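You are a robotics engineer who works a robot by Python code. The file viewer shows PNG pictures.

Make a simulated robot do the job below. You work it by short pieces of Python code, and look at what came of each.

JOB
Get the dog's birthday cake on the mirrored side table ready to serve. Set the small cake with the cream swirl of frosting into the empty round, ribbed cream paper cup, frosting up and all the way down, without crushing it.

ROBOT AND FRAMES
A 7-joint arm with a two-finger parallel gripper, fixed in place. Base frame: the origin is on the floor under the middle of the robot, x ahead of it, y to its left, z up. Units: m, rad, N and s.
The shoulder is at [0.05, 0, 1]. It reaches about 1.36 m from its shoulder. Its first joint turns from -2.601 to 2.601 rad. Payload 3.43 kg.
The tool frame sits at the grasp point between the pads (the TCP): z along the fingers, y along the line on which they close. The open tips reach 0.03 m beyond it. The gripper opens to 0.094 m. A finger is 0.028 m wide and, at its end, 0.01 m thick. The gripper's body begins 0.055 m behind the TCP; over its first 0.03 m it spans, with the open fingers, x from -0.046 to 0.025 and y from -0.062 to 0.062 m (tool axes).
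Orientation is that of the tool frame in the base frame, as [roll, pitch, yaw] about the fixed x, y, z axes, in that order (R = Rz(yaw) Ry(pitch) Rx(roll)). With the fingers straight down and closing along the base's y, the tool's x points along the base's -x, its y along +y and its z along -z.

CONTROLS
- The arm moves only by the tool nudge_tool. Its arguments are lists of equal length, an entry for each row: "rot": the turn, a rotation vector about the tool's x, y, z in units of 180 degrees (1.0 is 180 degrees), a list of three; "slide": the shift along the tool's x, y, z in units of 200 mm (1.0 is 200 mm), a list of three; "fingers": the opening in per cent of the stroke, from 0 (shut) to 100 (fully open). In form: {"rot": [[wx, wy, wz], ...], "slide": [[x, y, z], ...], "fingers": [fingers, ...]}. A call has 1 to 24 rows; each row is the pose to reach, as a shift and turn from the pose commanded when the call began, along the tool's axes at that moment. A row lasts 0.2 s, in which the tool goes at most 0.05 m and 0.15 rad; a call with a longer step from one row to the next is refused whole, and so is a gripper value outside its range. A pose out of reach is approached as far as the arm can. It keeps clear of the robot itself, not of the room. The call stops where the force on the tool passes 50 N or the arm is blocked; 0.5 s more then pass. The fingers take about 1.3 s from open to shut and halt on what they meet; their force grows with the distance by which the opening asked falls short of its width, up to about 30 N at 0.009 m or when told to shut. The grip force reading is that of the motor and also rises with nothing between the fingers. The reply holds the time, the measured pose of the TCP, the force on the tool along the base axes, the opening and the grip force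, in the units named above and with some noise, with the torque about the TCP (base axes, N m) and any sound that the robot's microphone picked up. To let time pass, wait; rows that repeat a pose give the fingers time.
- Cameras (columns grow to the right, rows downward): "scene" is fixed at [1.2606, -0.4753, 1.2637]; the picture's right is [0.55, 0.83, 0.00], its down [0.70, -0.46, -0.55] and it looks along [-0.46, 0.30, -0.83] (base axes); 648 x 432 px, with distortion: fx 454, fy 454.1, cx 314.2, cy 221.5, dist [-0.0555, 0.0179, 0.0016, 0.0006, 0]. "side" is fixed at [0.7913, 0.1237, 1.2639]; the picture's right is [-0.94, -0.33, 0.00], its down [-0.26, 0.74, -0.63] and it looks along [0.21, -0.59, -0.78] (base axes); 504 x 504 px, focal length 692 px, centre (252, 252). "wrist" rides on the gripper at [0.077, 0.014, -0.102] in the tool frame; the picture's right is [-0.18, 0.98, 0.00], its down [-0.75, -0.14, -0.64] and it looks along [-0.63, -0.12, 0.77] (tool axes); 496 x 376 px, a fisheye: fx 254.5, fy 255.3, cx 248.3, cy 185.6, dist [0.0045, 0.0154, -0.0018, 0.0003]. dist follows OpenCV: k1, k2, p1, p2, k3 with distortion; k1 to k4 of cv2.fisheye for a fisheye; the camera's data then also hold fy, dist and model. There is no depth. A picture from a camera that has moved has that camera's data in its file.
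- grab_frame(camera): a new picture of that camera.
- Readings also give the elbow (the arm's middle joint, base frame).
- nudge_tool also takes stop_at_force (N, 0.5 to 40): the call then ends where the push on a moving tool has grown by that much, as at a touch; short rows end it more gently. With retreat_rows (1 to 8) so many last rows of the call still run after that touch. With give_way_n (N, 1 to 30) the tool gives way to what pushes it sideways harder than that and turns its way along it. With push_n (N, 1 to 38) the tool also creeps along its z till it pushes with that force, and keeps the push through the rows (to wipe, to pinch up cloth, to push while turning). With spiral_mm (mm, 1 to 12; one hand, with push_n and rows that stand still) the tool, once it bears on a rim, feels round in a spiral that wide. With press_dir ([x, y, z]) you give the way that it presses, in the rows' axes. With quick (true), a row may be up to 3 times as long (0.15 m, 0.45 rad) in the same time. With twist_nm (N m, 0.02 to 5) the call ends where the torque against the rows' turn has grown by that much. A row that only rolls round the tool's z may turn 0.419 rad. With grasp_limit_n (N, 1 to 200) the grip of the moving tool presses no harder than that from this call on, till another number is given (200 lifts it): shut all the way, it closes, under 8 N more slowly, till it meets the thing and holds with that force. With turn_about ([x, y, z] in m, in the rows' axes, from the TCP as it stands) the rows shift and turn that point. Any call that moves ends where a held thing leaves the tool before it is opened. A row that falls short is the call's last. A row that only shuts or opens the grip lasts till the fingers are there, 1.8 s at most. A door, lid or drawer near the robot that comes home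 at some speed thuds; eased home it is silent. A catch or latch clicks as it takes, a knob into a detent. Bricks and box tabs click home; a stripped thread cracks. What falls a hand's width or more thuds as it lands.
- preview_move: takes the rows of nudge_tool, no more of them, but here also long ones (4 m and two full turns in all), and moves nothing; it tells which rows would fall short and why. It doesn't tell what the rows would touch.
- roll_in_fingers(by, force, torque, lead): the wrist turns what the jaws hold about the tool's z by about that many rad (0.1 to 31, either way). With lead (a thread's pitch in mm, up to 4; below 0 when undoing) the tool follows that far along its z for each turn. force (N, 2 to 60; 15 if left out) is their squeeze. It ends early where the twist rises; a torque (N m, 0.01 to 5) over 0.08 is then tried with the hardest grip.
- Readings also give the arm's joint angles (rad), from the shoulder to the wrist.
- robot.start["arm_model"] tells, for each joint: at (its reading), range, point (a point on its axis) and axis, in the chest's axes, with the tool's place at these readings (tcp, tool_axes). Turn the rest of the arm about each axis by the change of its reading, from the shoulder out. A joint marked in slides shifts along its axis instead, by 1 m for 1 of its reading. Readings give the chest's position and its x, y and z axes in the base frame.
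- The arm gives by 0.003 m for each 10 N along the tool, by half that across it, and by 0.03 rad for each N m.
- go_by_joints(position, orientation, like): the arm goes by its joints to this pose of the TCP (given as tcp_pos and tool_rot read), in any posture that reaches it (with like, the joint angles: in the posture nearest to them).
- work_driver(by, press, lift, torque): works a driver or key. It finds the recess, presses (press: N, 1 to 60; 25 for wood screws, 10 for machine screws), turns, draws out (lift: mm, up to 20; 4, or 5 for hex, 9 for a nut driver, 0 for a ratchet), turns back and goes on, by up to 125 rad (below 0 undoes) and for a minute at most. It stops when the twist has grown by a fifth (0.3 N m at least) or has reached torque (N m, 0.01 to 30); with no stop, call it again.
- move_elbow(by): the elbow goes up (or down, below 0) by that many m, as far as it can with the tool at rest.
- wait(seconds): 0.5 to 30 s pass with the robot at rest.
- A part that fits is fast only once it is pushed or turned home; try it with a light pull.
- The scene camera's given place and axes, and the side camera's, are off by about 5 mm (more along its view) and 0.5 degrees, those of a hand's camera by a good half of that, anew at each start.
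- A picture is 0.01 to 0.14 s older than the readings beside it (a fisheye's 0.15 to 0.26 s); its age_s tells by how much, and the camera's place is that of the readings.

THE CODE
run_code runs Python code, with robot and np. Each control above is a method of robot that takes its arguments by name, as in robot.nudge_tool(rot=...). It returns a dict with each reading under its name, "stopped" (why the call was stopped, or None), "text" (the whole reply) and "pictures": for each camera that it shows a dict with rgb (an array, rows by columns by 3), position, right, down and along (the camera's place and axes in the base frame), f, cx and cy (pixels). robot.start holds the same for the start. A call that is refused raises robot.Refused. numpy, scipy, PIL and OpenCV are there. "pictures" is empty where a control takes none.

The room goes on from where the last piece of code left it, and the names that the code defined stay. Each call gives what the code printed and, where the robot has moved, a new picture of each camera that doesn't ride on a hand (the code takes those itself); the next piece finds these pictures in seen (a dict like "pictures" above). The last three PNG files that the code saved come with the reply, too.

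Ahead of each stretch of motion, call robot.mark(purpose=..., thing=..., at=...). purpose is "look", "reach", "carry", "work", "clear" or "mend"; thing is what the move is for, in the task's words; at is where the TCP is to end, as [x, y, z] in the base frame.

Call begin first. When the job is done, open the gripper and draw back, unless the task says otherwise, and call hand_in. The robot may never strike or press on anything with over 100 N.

Request:
begin()

```text
The code runs in /workdir/runs/start0.
time: 0.0
tcp_pos: [0.7104, -0.134, 0.7869]
tool_rot: [-3.14, 0.0, -3.141]
wrist_force: [-0.8, -0.9, 0.4]
torque: [0.01, 0.0, -0.02]
width: 0.0941
finger_force: 0.0
joint angles: [0.201, 1.552, 0.089, 0.086, 0.0, -1.55, -0.201]
elbow: [0.6129, -0.116, 0.9892]
chest position: [0.0001, -0.0004, 0.9992]
chest axes: [[1.0, 0.0, 0.0], [0.0, 1.0, 0.0], [0.0, 0.0, 1.0]]
at 0 s; pictures: scene, side
```

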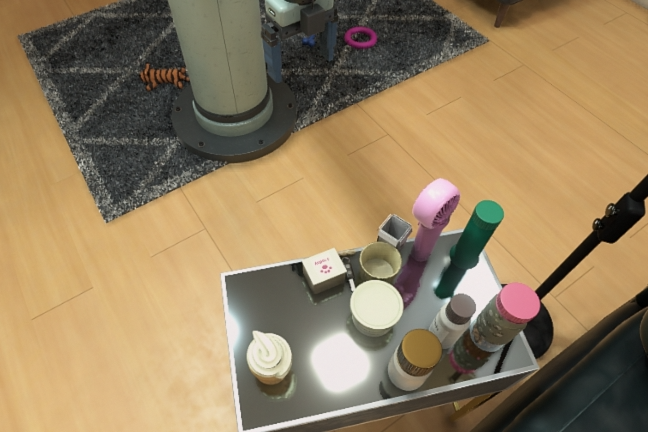

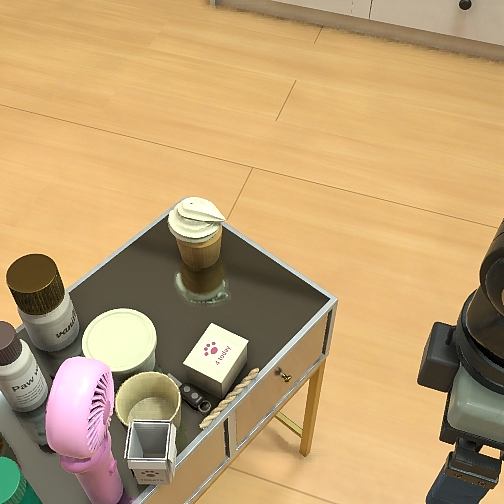

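```python
from PIL import Image
import cv2
print(robot.start.keys())
print(robot.start['arm_model'])
P={}
for c in ['scene','side','wrist']:
    r=robot.grab_frame(camera=c)
    P[c]=r['pictures'][c]
    print({k:v for k,v in P[c].items() if k!='rgb'})
def crop(p,box,s,name):
    im=Image.fromarray(np.asarray(p['rgb']).astype(np.uint8)).crop(box)
    im=im.resize((im.width*s,im.height*s),Image.BICUBIC); im.save(name)
crop(P['scene'],(210,190,460,432),4,'a.png')
crop(P['side'],(60,180,350,504),4,'b.png')
crop(P['wrist'],(0,0,496,376),2,'c.png')
```

```text
dict_keys(['stopped', 'text', 'time', 'tcp_pos', 'tool_rot', 'wrist_force', 'torque', 'width', 'finger_force', 'joint angles', 'elbow', 'chest position', 'chest axes', 'pictures', 'arm_model'])
{'at': [0.20106, 1.55073, 0.08901, 0.0857, 0.00017, -1.55038, -0.20124], 'range': [[-2.56563, 2.56563], [0.66323, 2.40855], [0.0, 0.33161], [0.0, 0.33161], [-2.86234, 2.86234], [-2.00713, 2.00713], [-3.00197, 3.00197]], 'point': [[0.05, 0.0, -0.13], [0.05, 0.0, 0.0], [0.5094, -0.0936, -0.0094], [0.613, -0.1148, -0.0115], [0.613, -0.1148, -0.0115], [0.711, -0.1347, -0.0135], [0.711, -0.1347, -0.0785]], 'axis': [[0.0, 0.0, -1.0], [-0.1997, -0.9799, 0.0], [0.9797, -0.1997, -0.02], [0.9797, -0.1997, -0.02], [0.9797, -0.1997, -0.02], [-0.1997, -0.9799, -0.0001], [0.0004, 0.0, -1.0]], 'slides': [False, False, True, True, False, False, False], 'tcp': [0.7111, -0.1347, -0.2135], 'tool_axes': [[-1.0, -0.0001, -0.0004], [-0.0001, 1.0, 0.0], [0.0004, 0.0, -1.0]]}
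{'position': array([ 1.2606, -0.4753,  1.2637]), 'right': array([0.5518, 0.834 , 0.    ]), 'down': array([ 0.6956, -0.4603, -0.5516]), 'along': array([-0.46  ,  0.3044, -0.8341]), 'f': 454.0, 'cx': 314.2, 'cy': 221.5, 'fy': 454.1, 'dist': array([-0.0555,  0.0179,  0.0016,  0.0006,  0.    ]), 'model': 'radial', 'age_s': 0.126}
{'position': array([0.7913, 0.1237, 1.2639]), 'right': array([-0.9438, -0.3306,  0.    ]), 'down': array([-0.2578,  0.7358, -0.6262]), 'along': array([ 0.207 , -0.591 , -0.7796]), 'f': 692.4, 'cx': 252.0, 'cy': 252.0, 'age_s': 0.117}
{'position': array([ 0.6332, -0.12  ,  0.8878]), 'right': array([ 1.849e-01,  9.827e-01, -7.000e-04]), 'down': array([ 0.7532, -0.1413,  0.6424]), 'along': array([ 0.6313, -0.1192, -0.7663]), 'f': 254.5, 'cx': 248.3, 'cy': 185.6, 'fy': 255.3, 'dist': array([ 0.0045,  0.0154, -0.0018,  0.0003]), 'model': 'fisheye', 'age_s': 0.194}
at 0 s; pictures: a.png, b.png, c.png
```

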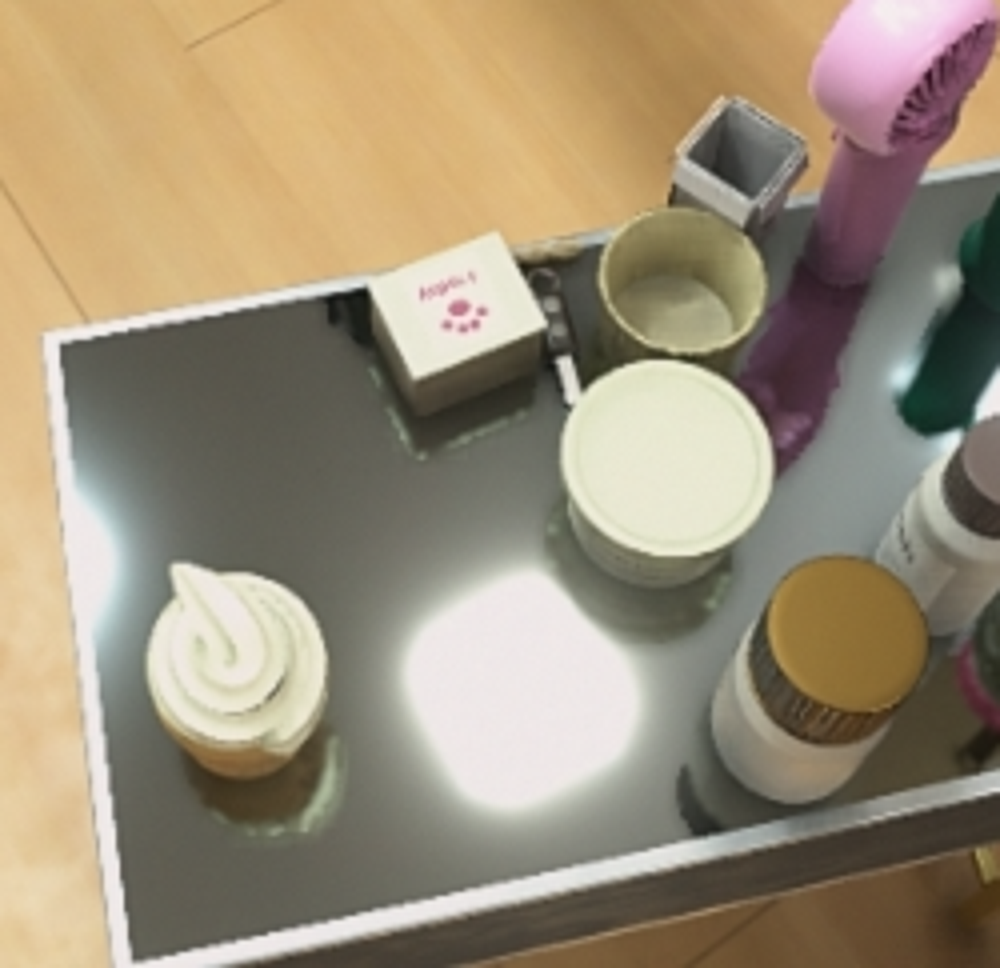

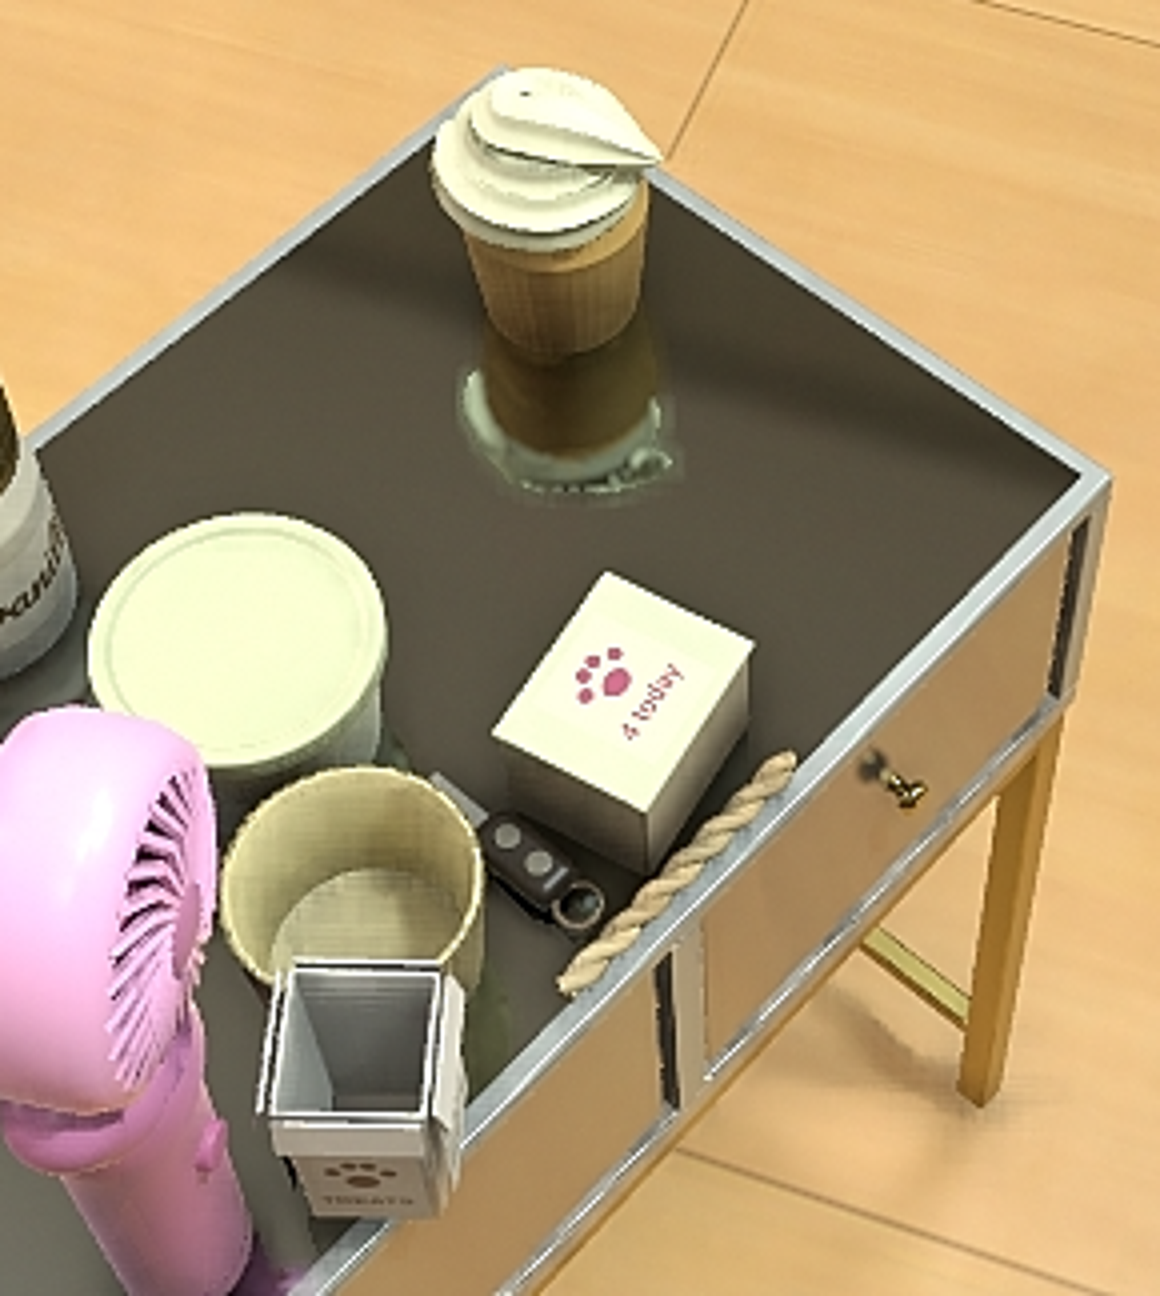

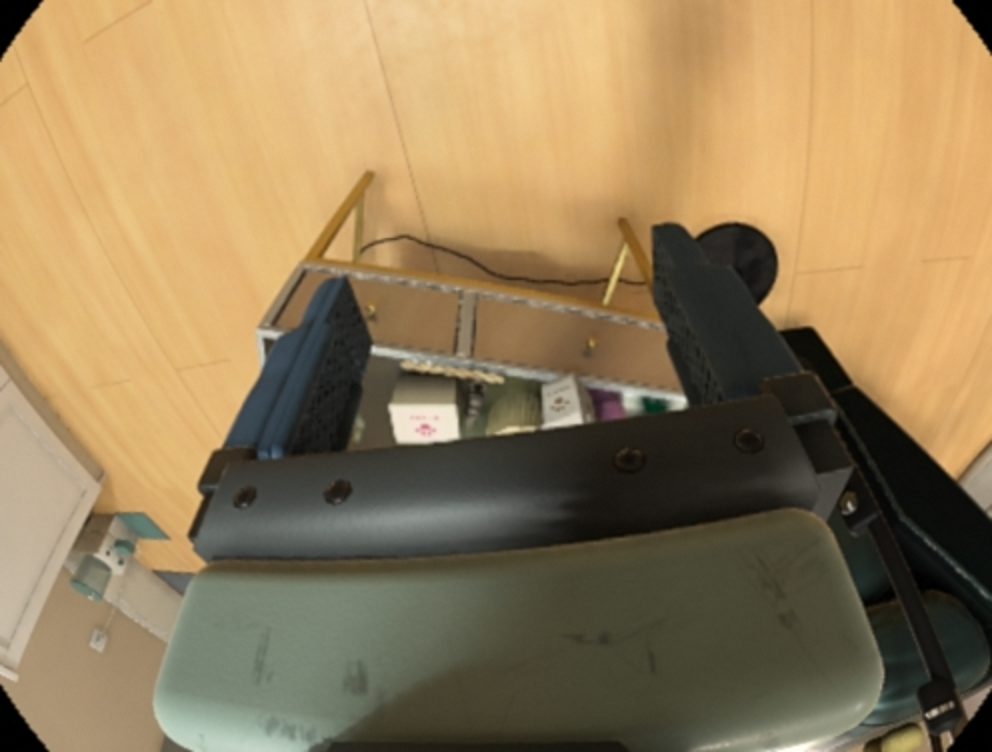

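```python
from scipy.spatial.transform import Rotation as Rot
from scipy.optimize import least_squares
def avg(c,n=8):
    ps=[robot.grab_frame(camera=c)['pictures'][c] for i in range(n)]
    p=dict(ps[-1]); p['rgb']=np.mean([q['rgb'].astype(float) for q in ps],0)
    for k in ['position','right','down','along']: p[k]=np.mean([q[k] for q in ps],0)
    return p
for c in ['scene','side','wrist']: P[c]=avg(c)
def KD(p):
    K=np.array([[p['f'],0,p['cx']],[0,p.get('fy',p['f']),p['cy']],[0,0,1.]])
    return K,np.array(p.get('dist',np.zeros(5)),float)
def RM(p): return np.array([p['right'],p['down'],p['along']])
def ray(p,uv):
    K,D=KD(p); a=np.array(uv,float).reshape(-1,1,2)
    n=(cv2.fisheye.undistortPoints(a,K,D) if p.get('model')=='fisheye' else cv2.undistortPoints(a,K,D)).reshape(2)
    d=RM(p).T@np.array([n[0],n[1],1]); return d/np.linalg.norm(d)
def proj(p,X):
    K,D=KD(p); X=np.array(X,float).reshape(-1,3); c=(X-p['position'])@RM(p).T
    if p.get('model')=='fisheye':
        r=np.hypot(c[:,0],c[:,1]); th=np.arctan2(r,c[:,2]); td=th*(1+D[0]*th**2+D[1]*th**4+D[2]*th**6+D[3]*th**8)
        return np.c_[K[0,0]*td*c[:,0]/r+K[0,2],K[1,1]*td*c[:,1]/r+K[1,2]]
    return cv2.projectPoints(c.reshape(-1,1,3),np.zeros(3),np.zeros(3),K,D)[0].reshape(-1,2)
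def tri(obs):
    A=np.zeros((3,3));b=np.zeros(3)
    for p,uv in obs:
        d=ray(p,uv);M=np.eye(3)-np.outer(d,d);A+=M;b+=M@p['position']
    X=np.linalg.solve(A,b)
    return X,[np.round(proj(p,X)[0]-uv,1) for p,uv in obs]
def onz(p,uv,z):
    d=ray(p,uv); return p['position']+d*(z-p['position'][2])/d[2]
A=lambda x,y:(210+x/4-.5,190+y/4-.5)
B=lambda x,y:(60+x/4-.5,180+y/4-.5)
np.set_printoptions(precision=4,suppress=True)
for n,a,b in [('corner near',(44,332),(1111,476)),('corner inner',(61,346),(1080,474)),('tip',(175,565),(662,160)),('box1',(368,281),(755,643)),('box2',(498,232),(646,812)),('box3',(546,325),(493,734)),('box4',(415,382),(609,572)),('lid',(667,457),(238,640)),('cup',(683,280),(352,885)),('treat1',(730,98),(455,1115)),('treat2',(803,142),(272,1115)),('treat3',(752,203),(295,963)),('treat4',(680,155),(445,965))]:
    print(n,*tri([(P['scene'],A(*a)),(P['side'],B(*b))]))
crop(P['scene'],(235,320,305,405),12,'a.png')
crop(P['side'],(155,185,245,315),9,'b.png')
crop(P['side'],(100,355,200,455),10,'c.png')
```

```text
corner near [ 0.8543 -0.4064  0.5215] [array([2.4, 1.1]), array([ 3.3, -1.7])]
corner inner [ 0.8644 -0.4035  0.5215] [array([2.2, 1. ]), array([ 3. , -1.5])]
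tip [ 1.0138 -0.418   0.6042] [array([2.3, 0.9]), array([ 2.7, -1.2])]
box1 [ 0.9339 -0.2812  0.5664] [array([2.1, 0.8]), array([ 3.1, -1.3])]
box2 [ 0.9445 -0.2194  0.5655] [array([2.1, 0.7]), array([ 3.3, -1.3])]
box3 [ 0.9942 -0.2283  0.5658] [array([2.5, 0.8]), array([ 3.8, -1.3])]
box4 [ 0.9842 -0.2906  0.5646] [array([1.9, 0.7]), array([ 2.6, -1. ])]
lid [ 1.0733 -0.2265  0.5762] [array([2.2, 0.6]), array([ 3. , -0.9])]
cup [ 1.011  -0.1686  0.5719] [array([2.1, 0.6]), array([ 3.3, -1.1])]
treat1 [ 0.9556 -0.1072  0.5963] [array([-0.1, -0. ]), array([-0.1,  0. ])]
treat2 [ 0.9952 -0.0937  0.5981] [array([2. , 0.5]), array([ 3.5, -1.1])]
treat3 [ 1.0072 -0.1324  0.5983] [array([2.1, 0.5]), array([ 3.4, -1.1])]
treat4 [ 0.9708 -0.144   0.5992] [array([1.6, 0.5]), array([ 2.7, -0.9])]
at 0 s; pictures: a.png, b.png, c.png
```

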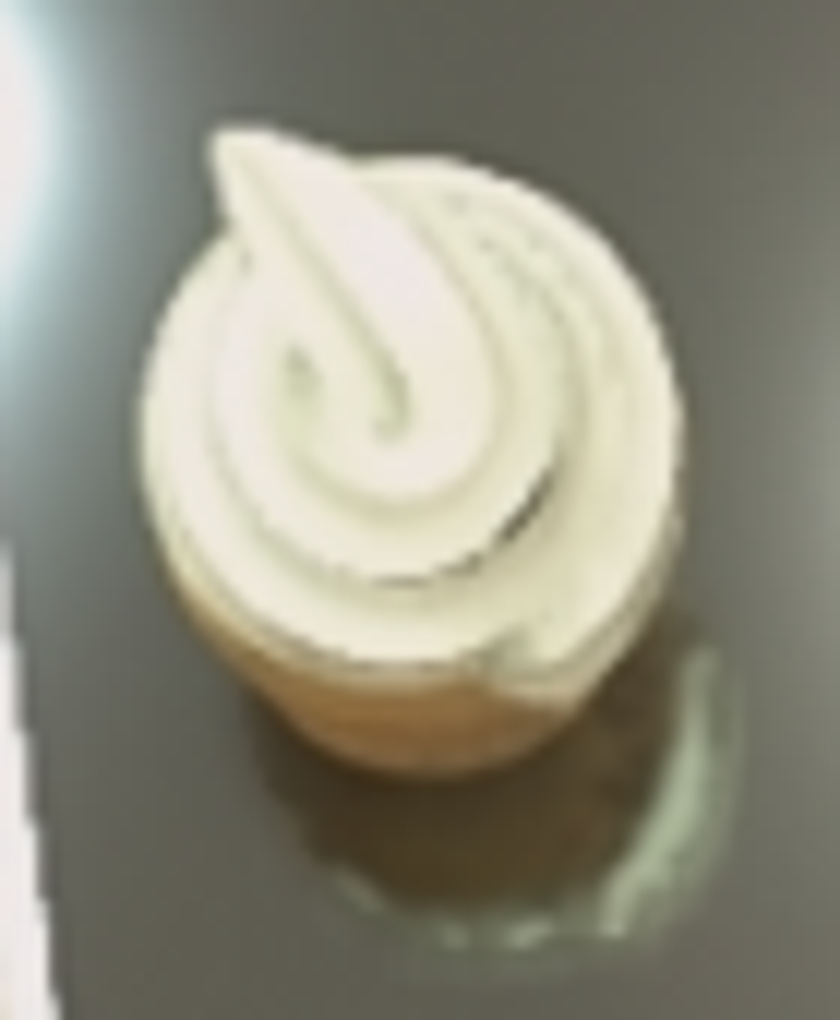

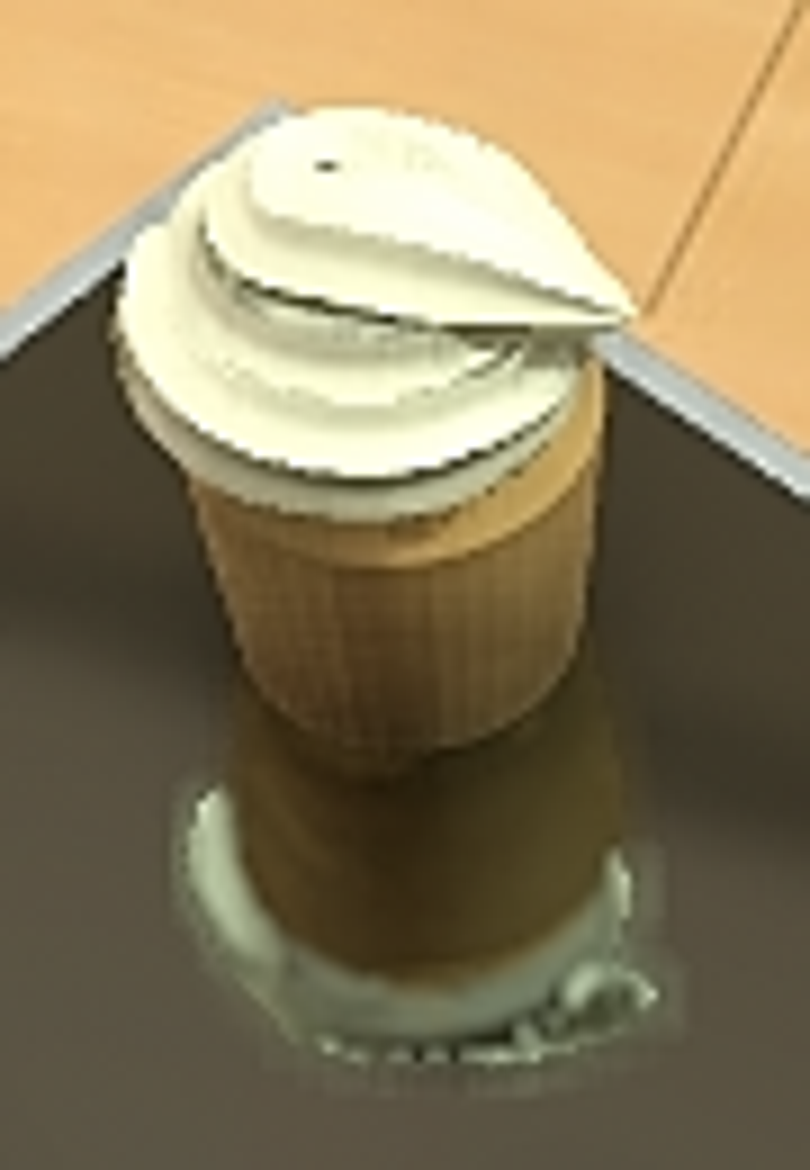

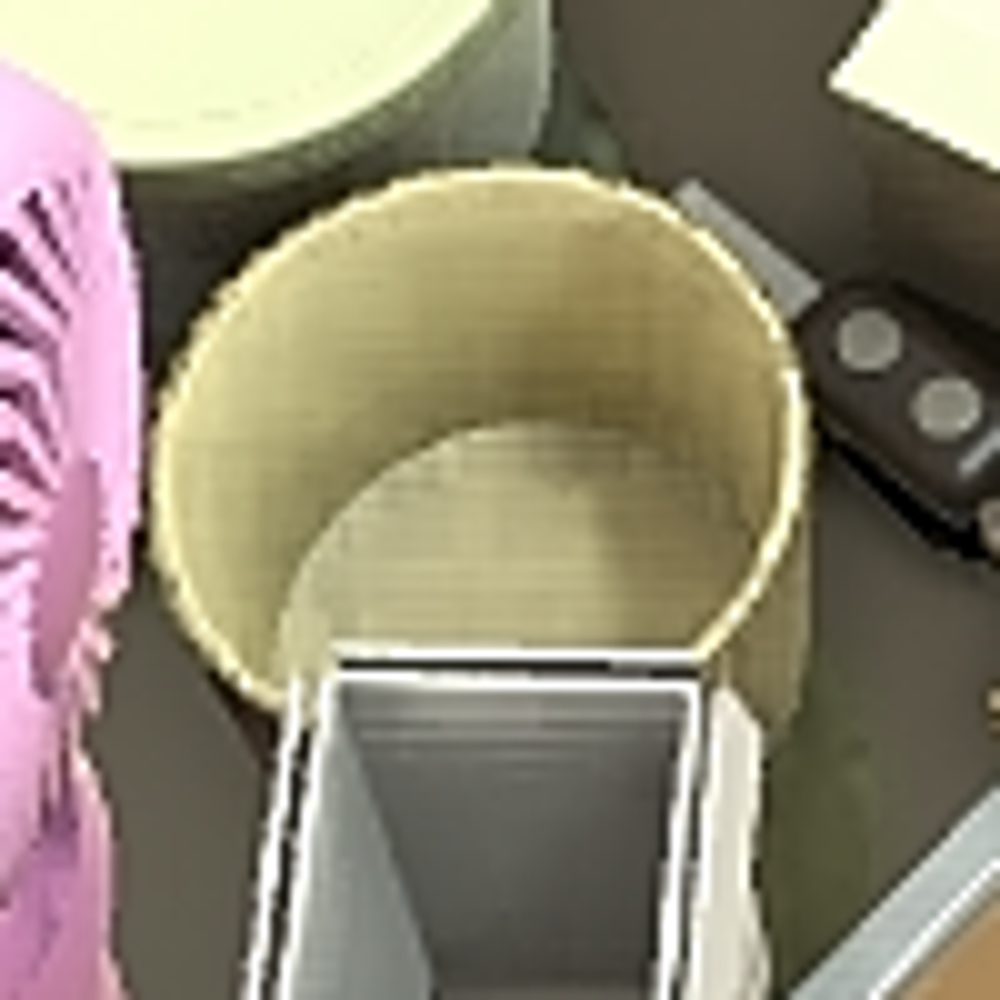

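```python
crop(P['scene'],(245,0,355,95),10,'a.png')
crop(P['scene'],(345,165,545,365),5,'b.png')
crop(P['side'],(384,300,504,504),6,'c.png')
```

```text
at 0 s; pictures: a.png, b.png, c.png
```

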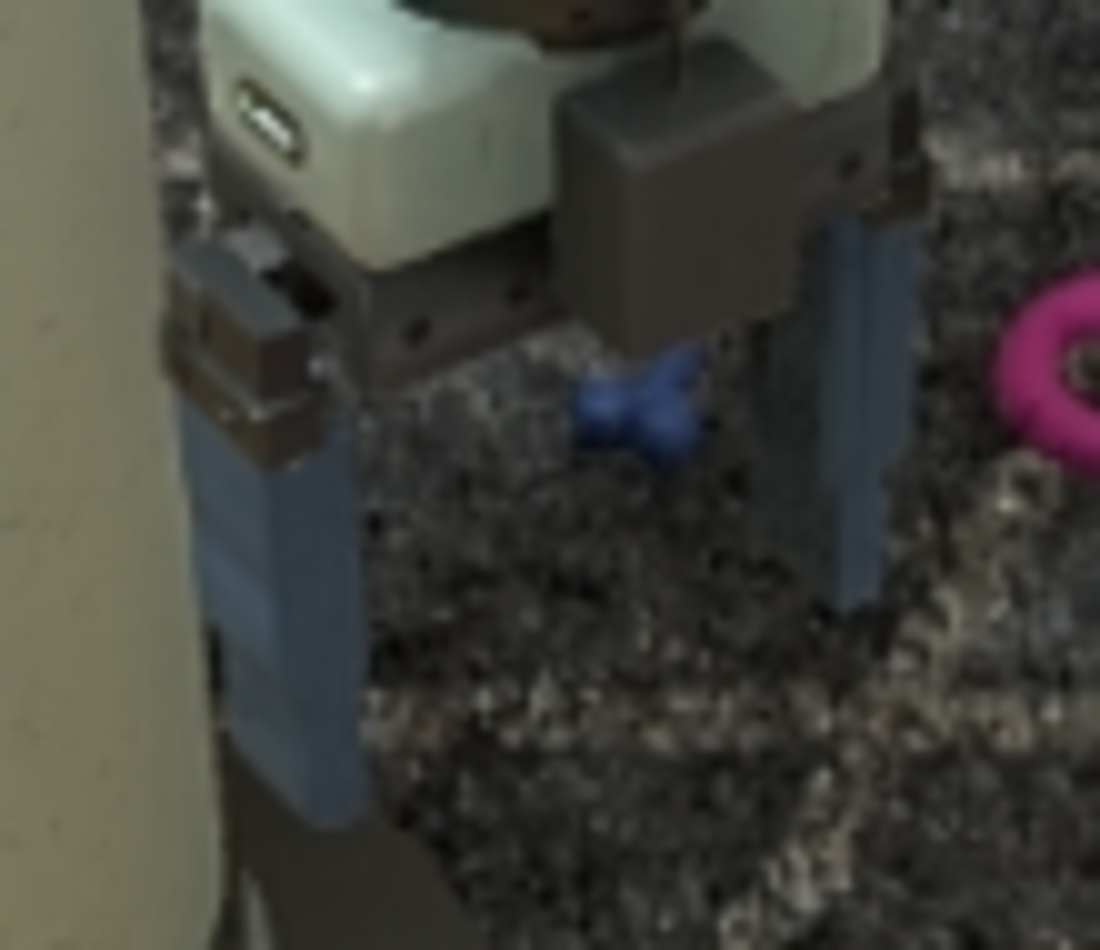

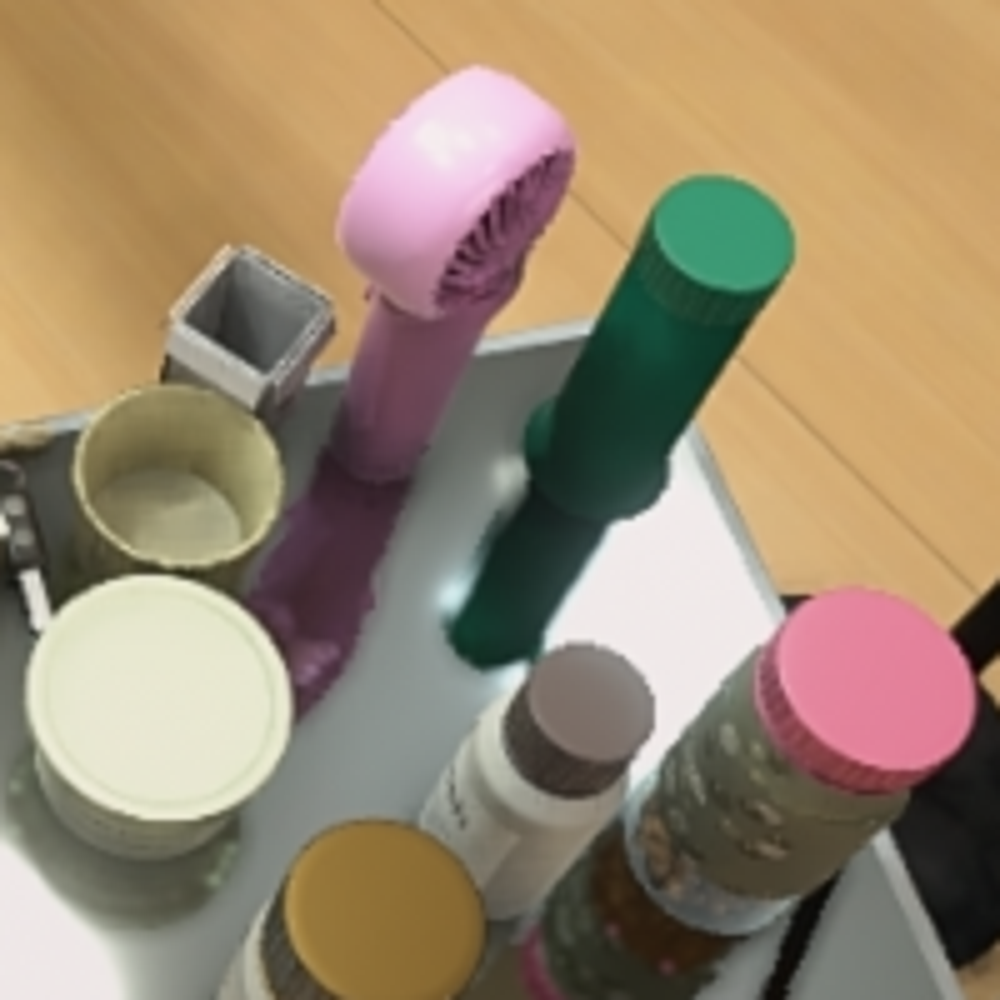

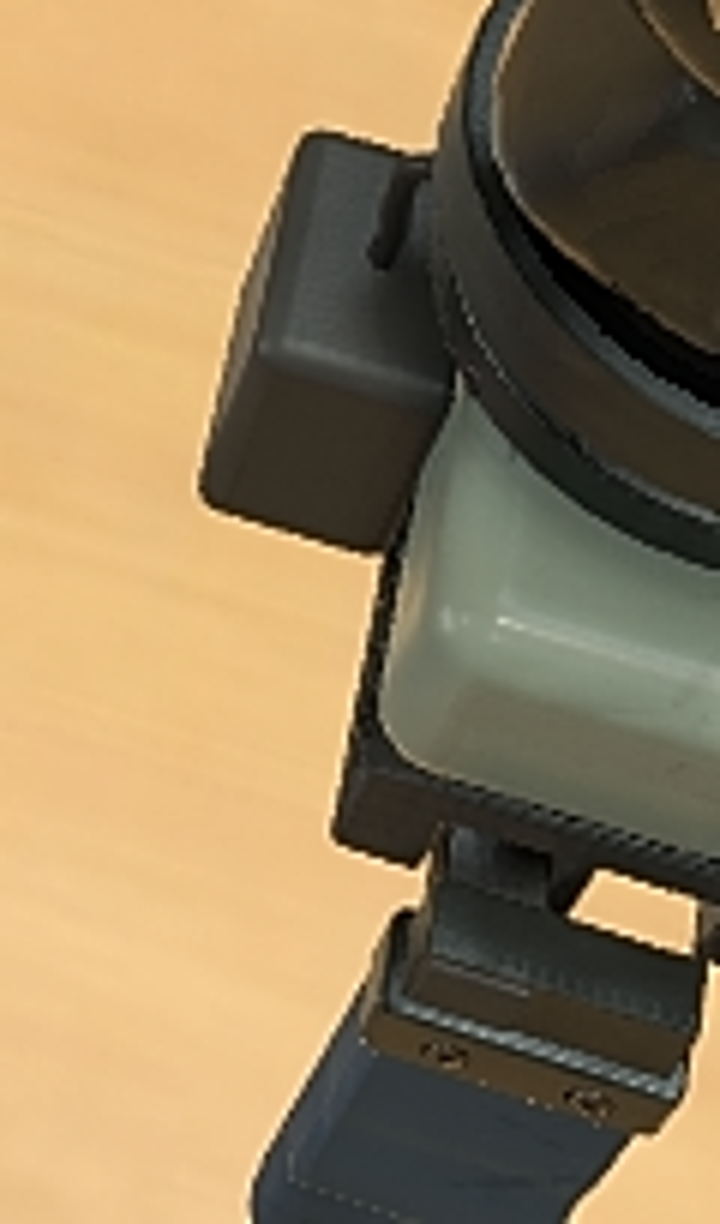

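```python
crop(P['side'],(0,300,204,504),5,'a.png')
crop(P['wrist'],(120,110,360,240),6,'b.png')
crop(P['scene'],(290,205,430,345),8,'c.png')
```

```text
at 0 s; pictures: a.png, b.png, c.png
```

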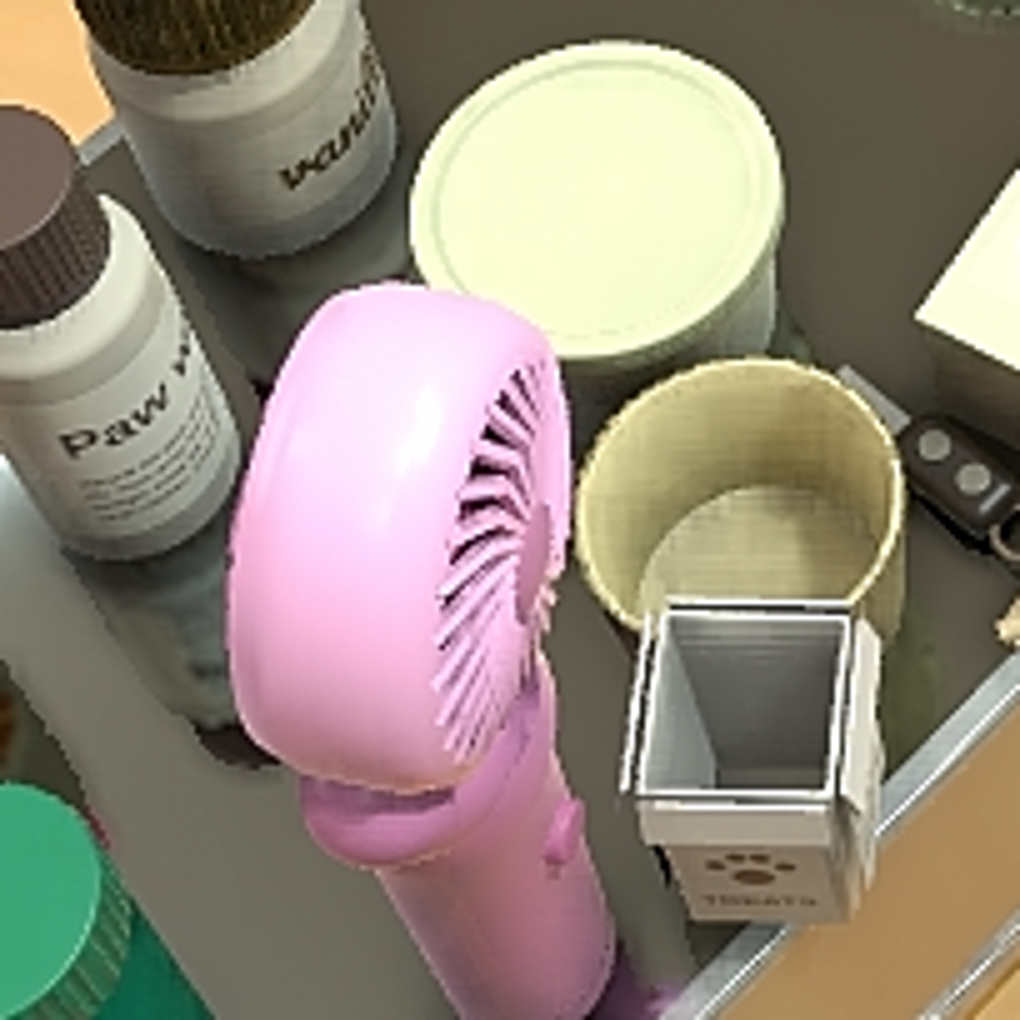

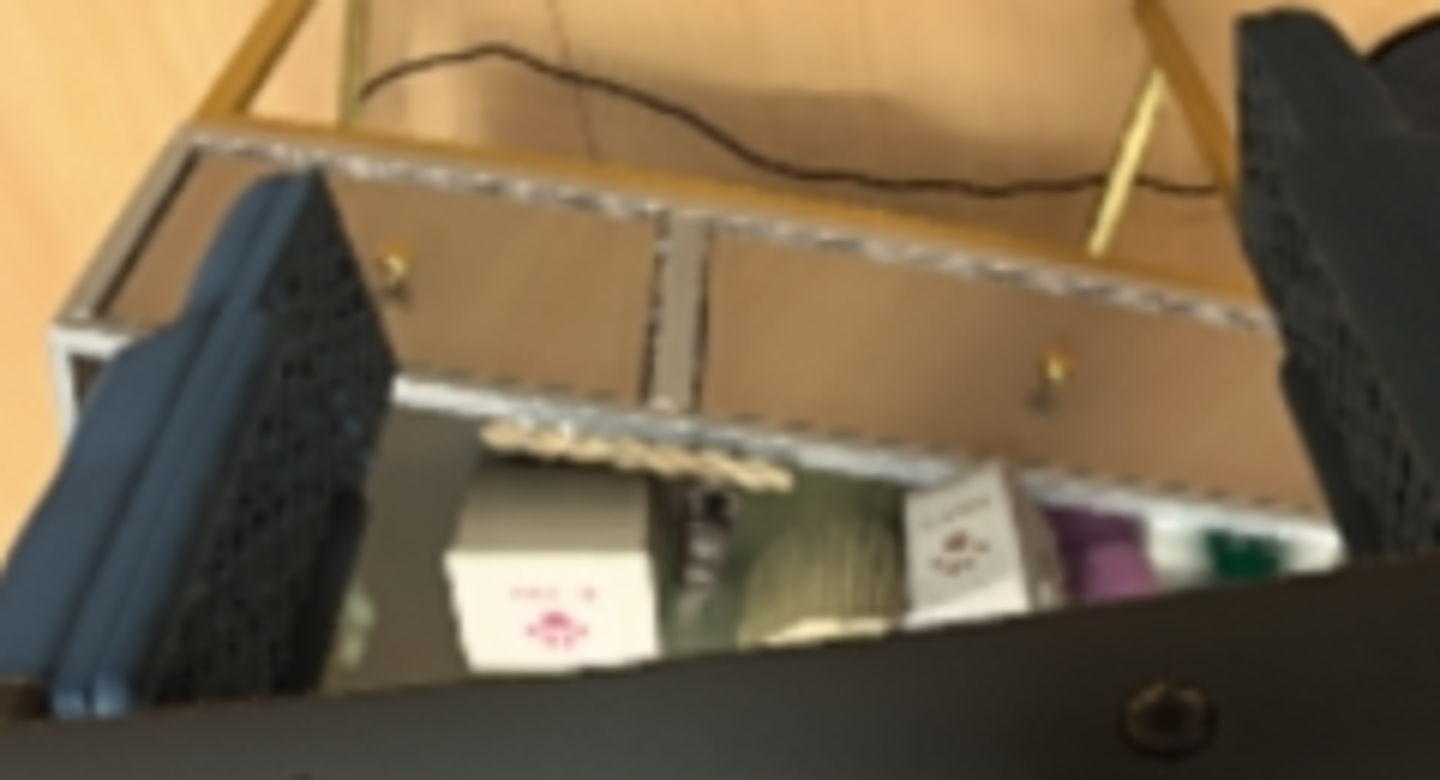

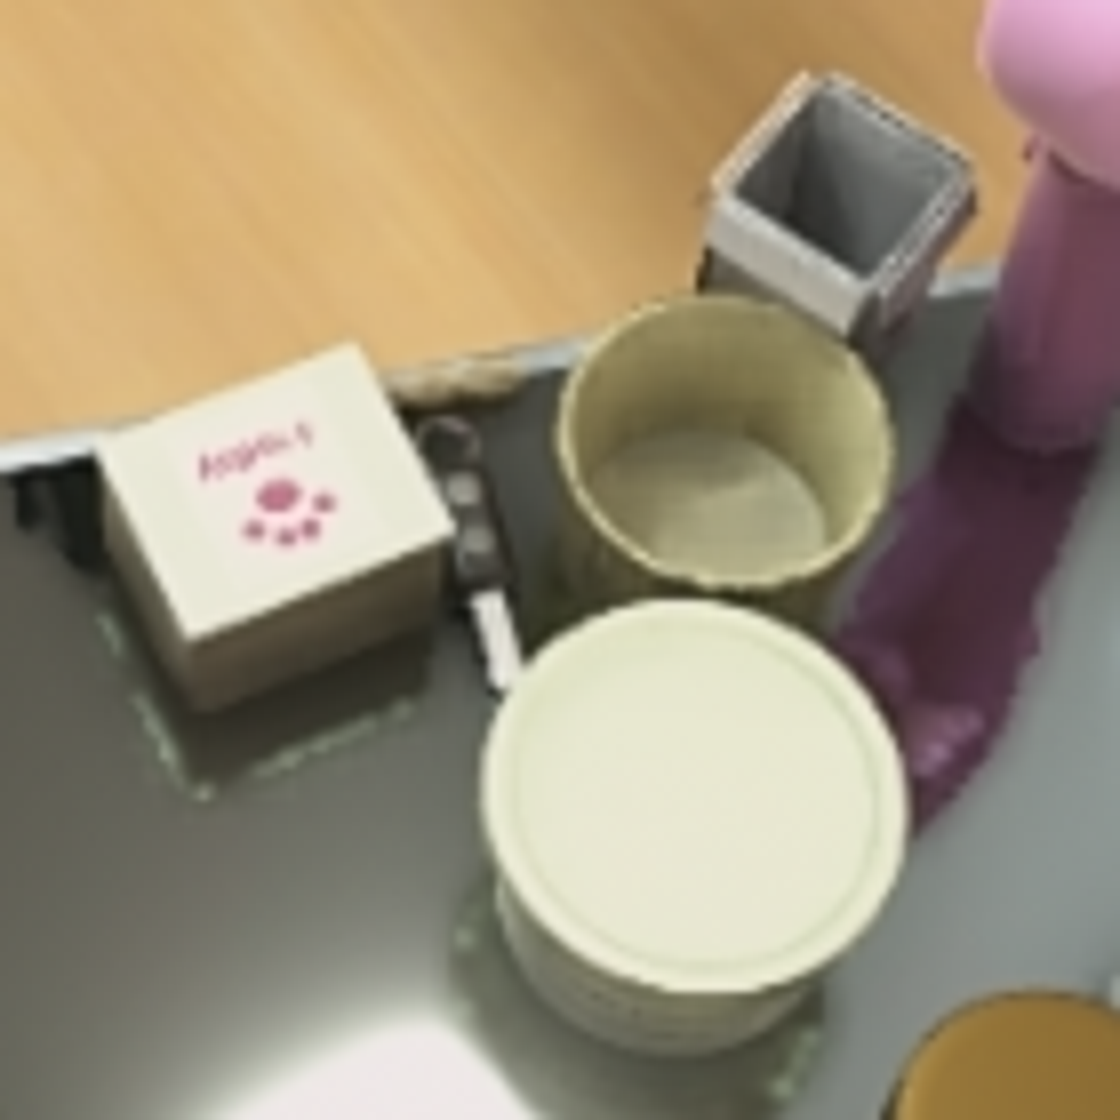

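```python
def U(ox,oy,s): return lambda x,y:(ox+x/s-.5,oy+y/s-.5)
SC=U(290,205,8); WR=U(120,110,6); SG=U(245,0,10); SF=U(0,300,5); SB=U(345,165,5); DG=U(384,300,6)
CS=U(235,320,12); CD=U(155,185,9); UD=U(100,355,10)
tcp0=np.array(robot.start['tcp_pos'])
V={'scene':P['scene'],'side':P['side'],'w0':P['wrist']}
F={
'corner':{'scene':A(44,332),'side':B(1111,476),'w0':WR(50,328)},
'cin':{'scene':A(61,346),'side':B(1080,474),'w0':WR(72,355)},
'tip':{'scene':CS(212,135),'side':CD(640,317)},
'box1':{'scene':SC(92,438),'side':B(755,643),'w0':WR(445,550)},
'box2':{'scene':SC(355,343),'side':B(646,812),'w0':WR(648,553)},
'box3':{'scene':SC(455,532),'side':B(493,734)},
'box4':{'scene':SC(190,642),'side':B(609,572),'w0':WR(470,672)},
'paw':{'scene':SC(279,496),'side':B(617,682),'w0':WR(554,623)},
'key1':{'scene':SC(476,548),'side':UD(868,340)},
'key2':{'scene':SC(463,491),'side':UD(946,408)},
'lid':{'scene':SC(695,790),'side':SF(596,195)},
'knob':{'side':B(912,795),'w0':WR(394,262)},
'tr2':{'scene':SC(962,168),'side':SF(642,795)},
'tr3':{'scene':SC(866,280),'side':SF(668,612)},
'tr4':{'scene':SC(728,190),'side':SF(848,613)},
'tr1':{'scene':SC(826,82),'side':SF(830,797)},
'farc':{'side':CD(278,98)},
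}
del F['farc']
KN=[('scene',SG(338,823),tcp0+[.014,-.052,-.03]),('scene',SG(859,606),tcp0+[.014,.052,-.03])]
def adj(p,d):
    q=dict(p); M=RM(p); q['position']=p['position']+M.T@d[:3]
    M2=Rot.from_rotvec(d[3:]).as_matrix()@M
    q['right'],q['down'],q['along']=M2; return q
ci=lambda v:0 if v.startswith('scene') else 1 if v.startswith('side') else 2
def BA(verbose=True):
    global C,X,dd
    names=list(F)
    x0=np.r_[np.zeros(18),np.concatenate([tri([(V[v],uv) for v,uv in F[n].items()])[0] for n in names])]
    sig=np.r_[[.004,.004,.007,.006,.006,.006]*2,[.002,.002,.0035,.0035,.0035,.0035]]
    def res(x):
        Cc={v:adj(V[v],x[6*ci(v):6*ci(v)+6]) for v in V}
        r=[x[:18]/sig]
        for i,n in enumerate(names):
            for v,uv in F[n].items(): r.append((proj(Cc[v],x[18+3*i:21+3*i])[0]-uv)/.5)
        for v,uv,Xk in KN: r.append((proj(Cc[v],Xk)[0]-uv)/1.0)
        return np.concatenate(r)
    s=least_squares(res,x0,loss='soft_l1',f_scale=2,x_scale=.005)
    dd=s.x[:18].reshape(3,6)
    C={v:adj(V[v],dd[ci(v)]) for v in V}; X={n:s.x[18+3*i:21+3*i] for i,n in enumerate(names)}
    if verbose:
        print(dd)
        for n in names: print(n,X[n],{v:np.round(proj(C[v],X[n])[0]-uv,1).tolist() for v,uv in F[n].items()})
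        for v,uv,Xk in KN: print(v,proj(C[v],Xk)[0]-uv,proj(V[v],Xk)[0]-uv)
BA()
def fitc(obs,x0,fixz=None):
    def res(x):
        z=x[2] if fixz is None else fixz
        return [np.hypot(*(onz(C[v],uv,z)[:2]-x[:2]))-x[3] for v,uv in obs]+[1e-4*(x[2]-x0[2])]
    s=least_squares(res,x0); return s.x,np.std(s.fun)
rim=[('scene',SC(*a)) for a in [(560,430),(600,338),(710,298),(830,335),(890,450),(845,545),(740,585),(630,548),(580,495)]]+[('side',UD(*a)) for a in [(160,490),(215,325),(350,205),(510,172),(680,220),(795,400),(775,540),(710,645),(200,630),(270,700)]]
print('rim',fitc(rim,[1.01,-.17,.57,.037]))
flo=[('scene',SC(*a)) for a in [(598,480),(640,440),(700,428),(770,448),(815,495),(825,535)]]+[('side',UD(*a)) for a in [(280,630),(310,540),(400,460),(530,422),(650,435),(740,490)]]
print('floor',fitc(flo,[1.01,-.17,.525,.03]))
bot=[('scene',CS(*a)) for a in [(300,725),(360,768),(430,780),(500,762),(560,720)]]+[('side',CD(*a)) for a in [(245,660),(285,720),(350,752),(420,757),(500,732),(560,682),(580,630)]]
print('cake bottom',fitc(bot,[1.04,-.4,.52,.025]),fitc(bot,[1.04,-.4,.52,.025],X['cin'][2]))
top=[('side',CD(*a)) for a in [(195,485),(240,530),(310,561),(400,570),(490,550),(560,500),(595,440),(605,385)]]
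for z in [.555,.56,.565,.57,.575]: print('cake top',z,fitc(top,[1.04,-.4,.56,.03],z))
print('fan top',tri([(C['scene'],SB(455,190)),(C['side'],SF(400,535))]))
print('fan button',tri([(C['scene'],SB(368,292)),(C['side'],SF(570,830))]))
print('fan base',onz(C['scene'],SB(378,445),.52))
print('green top',tri([(C['scene'],SB(722,232)),(C['side'],SF(-15,895))]))
print('gold top',tri([(C['scene'],SB(385,915)),(C['side'],(30,274))]))
print('brown top',tri([(C['scene'],SB(590,703)),(C['side'],SF(-10,175))]))
```

```text
[[ 0.0015  0.0024  0.0056  0.005  -0.004   0.0012]
 [ 0.0017  0.0031 -0.0014  0.0048 -0.0037 -0.0013]
 [ 0.0006  0.0012 -0.0043  0.0006  0.0001  0.0008]]
corner [ 0.8513 -0.4056  0.5062] {'scene': [0.2, 0.1], 'side': [0.1, 0.1], 'w0': [-0.2, 0.2]}
cin [ 0.8618 -0.4023  0.507 ] {'scene': [0.0, -0.1], 'side': [-0.3, 0.1], 'w0': [-0.5, -0.2]}
tip [ 1.0118 -0.4184  0.5907] {'scene': [0.0, 0.0], 'side': [0.0, -0.0]}
box1 [ 0.9317 -0.2797  0.5525] {'scene': [0.1, 0.4], 'side': [0.5, 0.3], 'w0': [0.1, 0.7]}
box2 [ 0.9432 -0.2171  0.552 ] {'scene': [0.1, 0.1], 'side': [0.2, 0.1], 'w0': [0.0, 0.2]}
box3 [ 0.9941 -0.226   0.5525] {'scene': [0.2, 0.1], 'side': [0.1, -0.0]}
box4 [ 0.9832 -0.2887  0.5529] {'scene': [-0.3, -0.4], 'side': [-0.6, -0.2], 'w0': [0.0, -0.7]}
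paw [ 0.9661 -0.2535  0.5536] {'scene': [-0.0, 0.1], 'side': [0.1, -0.1], 'w0': [0.3, -0.0]}
key1 [ 0.9869 -0.2125  0.5183] {'scene': [0.0, 0.0], 'side': [0.0, -0.0]}
key2 [ 0.9743 -0.2068  0.5197] {'scene': [0.2, 0.1], 'side': [0.1, -0.0]}
lid [ 1.0736 -0.2245  0.5661] {'scene': [-0.1, -0.0], 'side': [-0.1, 0.0]}
knob [ 0.8859 -0.3024  0.4474] {'side': [0.0, -0.2], 'w0': [0.2, -0.1]}
tr2 [ 0.9951 -0.0908  0.5839] {'scene': [0.2, 0.1], 'side': [0.1, -0.0]}
tr3 [ 1.0065 -0.1279  0.5858] {'scene': [0.3, 0.1], 'side': [0.2, -0.0]}
tr4 [ 0.9711 -0.1397  0.5862] {'scene': [-0.4, -0.1], 'side': [-0.2, 0.1]}
tr1 [ 0.9594 -0.1027  0.584 ] {'scene': [-0.7, -0.2], 'side': [-0.3, 0.1]}
scene [ 0.5678 -0.1845] [3.4006 4.7543]
scene [-0.1393 -0.1842] [2.1827 4.7429]
rim (array([ 1.0107, -0.1662,  0.5607,  0.0354]), np.float64(0.0003440934036363542))
floor (array([ 1.0113, -0.166 ,  0.5129,  0.0287]), np.float64(0.0007457005262548179))
cake bottom (array([ 1.0519, -0.4172,  0.505 ,  0.0262]), np.float64(0.00023301630084160362)) (array([ 1.0517, -0.4167,  0.52  ,  0.0269]), np.float64(0.00035311500261237205))
cake top 0.555 (array([ 1.0529, -0.4191,  0.56  ,  0.032 ]), np.float64(0.00019644637311469444))
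cake top 0.56 (array([ 1.0511, -0.4152,  0.56  ,  0.0318]), np.float64(0.0001950590586409697))
cake top 0.565 (array([ 1.0492, -0.4114,  0.56  ,  0.0316]), np.float64(0.00019367174416546967))
cake top 0.57 (array([ 1.0473, -0.4075,  0.56  ,  0.0313]), np.float64(0.00019228442969477602))
cake top 0.575 (array([ 1.0455, -0.4037,  0.56  ,  0.0311]), np.float64(0.00019089711522545617))
fan top (array([ 1.0255, -0.0879,  0.687 ]), [array([0.5, 0.1]), array([ 0.8, -0.2])])
fan button (array([ 1.0025, -0.0782,  0.5908]), [array([0.8, 0.2]), array([ 1.4, -0.4])])
fan base [ 1.0279 -0.0788  0.52  ]
green top (array([ 1.0738, -0.0109,  0.6618]), [array([-0.7, -0.1]), array([-1.3,  0.3])])
gold top (array([ 1.1794, -0.2358,  0.6313]), [array([0.1, 0. ]), array([ 0.1, -0.1])])
brown top (array([ 1.1656, -0.149 ,  0.6413]), [array([-0.6, -0.1]), array([-0.9,  0.1])])
at 0 s; pictures: none, as the robot has not moved
```

```python
from scipy.spatial import ConvexHull
sil={'scene':[SB(*a) for a in [(338,235),(350,190),(385,135),(430,88),(478,66),(520,82),(560,115),(577,150),(568,195),(425,320),(385,298),(350,265)]],
'side':[SF(*a) for a in [(228,620),(238,500),(275,385),(320,305),(390,282),(470,295),(535,325),(565,400),(568,480),(470,775),(420,792),(330,778),(255,738),(232,690)]]}
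def fanpts(x,n=48):
    c=x[:3]; ax=np.array([np.cos(x[3])*np.cos(x[4]),np.sin(x[3])*np.cos(x[4]),np.sin(x[4])]); u=np.cross(ax,[0,0,1]);u/=np.linalg.norm(u); w=np.cross(ax,u)
    t=np.linspace(0,2*np.pi,n,endpoint=False); ring=np.outer(np.cos(t),u)+np.outer(np.sin(t),w)
    return np.vstack([c+ax*x[6]*h+ring*(x[5]-dr) for h,dr in [(-1,.005),(-.8,.0015),(0,0),(.8,.0015),(1,.005)]])
def res(x):
    r=[]
    for v in sil:
        h=ConvexHull(proj(C[v],fanpts(x))).equations
        r+=list((np.array(sil[v])@h[:,:2].T+h[:,2]).max(1))
    return r
s=least_squares(res,[1.0255,-.088,.687,.3,0,.038,.02],x_scale=[.01,.01,.01,.2,.2,.01,.01]); fan=s.x; print(fan,np.std(s.fun))
fp=fanpts(fan); print(fp.min(0),fp.max(0)); cup=np.array([1.0107,-.1662]); d=np.hypot(*(fp[:,:2]-cup).T); print(d.min(),fp[d.argmin()])
# gripper features
for n,a,b in [('blk top near',SG(630,160),DG(305,135)),('blk top far',SG(795,100),DG(255,355)),('blk bot far',SG(795,300),DG(200,500))]:
    Xx,e=tri([(C['scene'],a),(C['side'],b)]); print(n,Xx-tcp0,e)
def draw(p,box,s,sets,name):
    im=Image.fromarray(np.asarray(p['rgb']).astype(np.uint8)).crop(box); im=np.array(im.resize((im.width*s,im.height*s),Image.BICUBIC))
    for pts,col in sets:
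        for u,v in proj(p,pts): cv2.circle(im,(int((u+.5-box[0])*s),int((v+.5-box[1])*s)),2,col,-1)
    Image.fromarray(im).save(name)
def circ(c,r,n=60):
    t=np.linspace(0,2*np.pi,n,endpoint=False); return np.array(c)+np.c_[r*np.cos(t),r*np.sin(t),0*t]
draw(C['side'],(384,200,504,504),4,[(circ(tcp0+[0,0,.125],.04),(255,0,0)),(circ(tcp0+[0,0,.2],.04),(0,255,0)),(circ(tcp0+[0,0,.16],.04),(0,0,255))],'a.png')
ck=[1.0518,-.4168]
sets=[(circ(ck+[.507],.0263),(255,0,0)),(circ(ck+[.558],.0318),(0,0,255)),(circ(ck+[.57],.0318),(0,160,0))]
draw(C['side'],(155,185,245,315),9,sets,'b.png'); draw(C['scene'],(235,320,305,405),12,sets,'c.png')
```

```text
[ 1.0256 -0.0884  0.6861  0.1975 -0.0032  0.0431  0.0184] 1.5017725187894986
[ 1.0001 -0.1321  0.6429] [ 1.0511 -0.0447  0.7292]
0.03516735096712907 [ 1.0194 -0.1321  0.6861]
blk top near [ 0.0446 -0.013   0.0924] [array([0.5, 0.3]), array([ 1.2, -0.7])]
blk top far [0.0447 0.0158 0.0922] [array([0.6, 0.4]), array([ 1.4, -0.7])]
blk bot far [0.0448 0.016  0.0596] [array([0.3, 0.1]), array([ 0.6, -0.3])]
at 0 s; pictures: a.png, b.png, c.png
```

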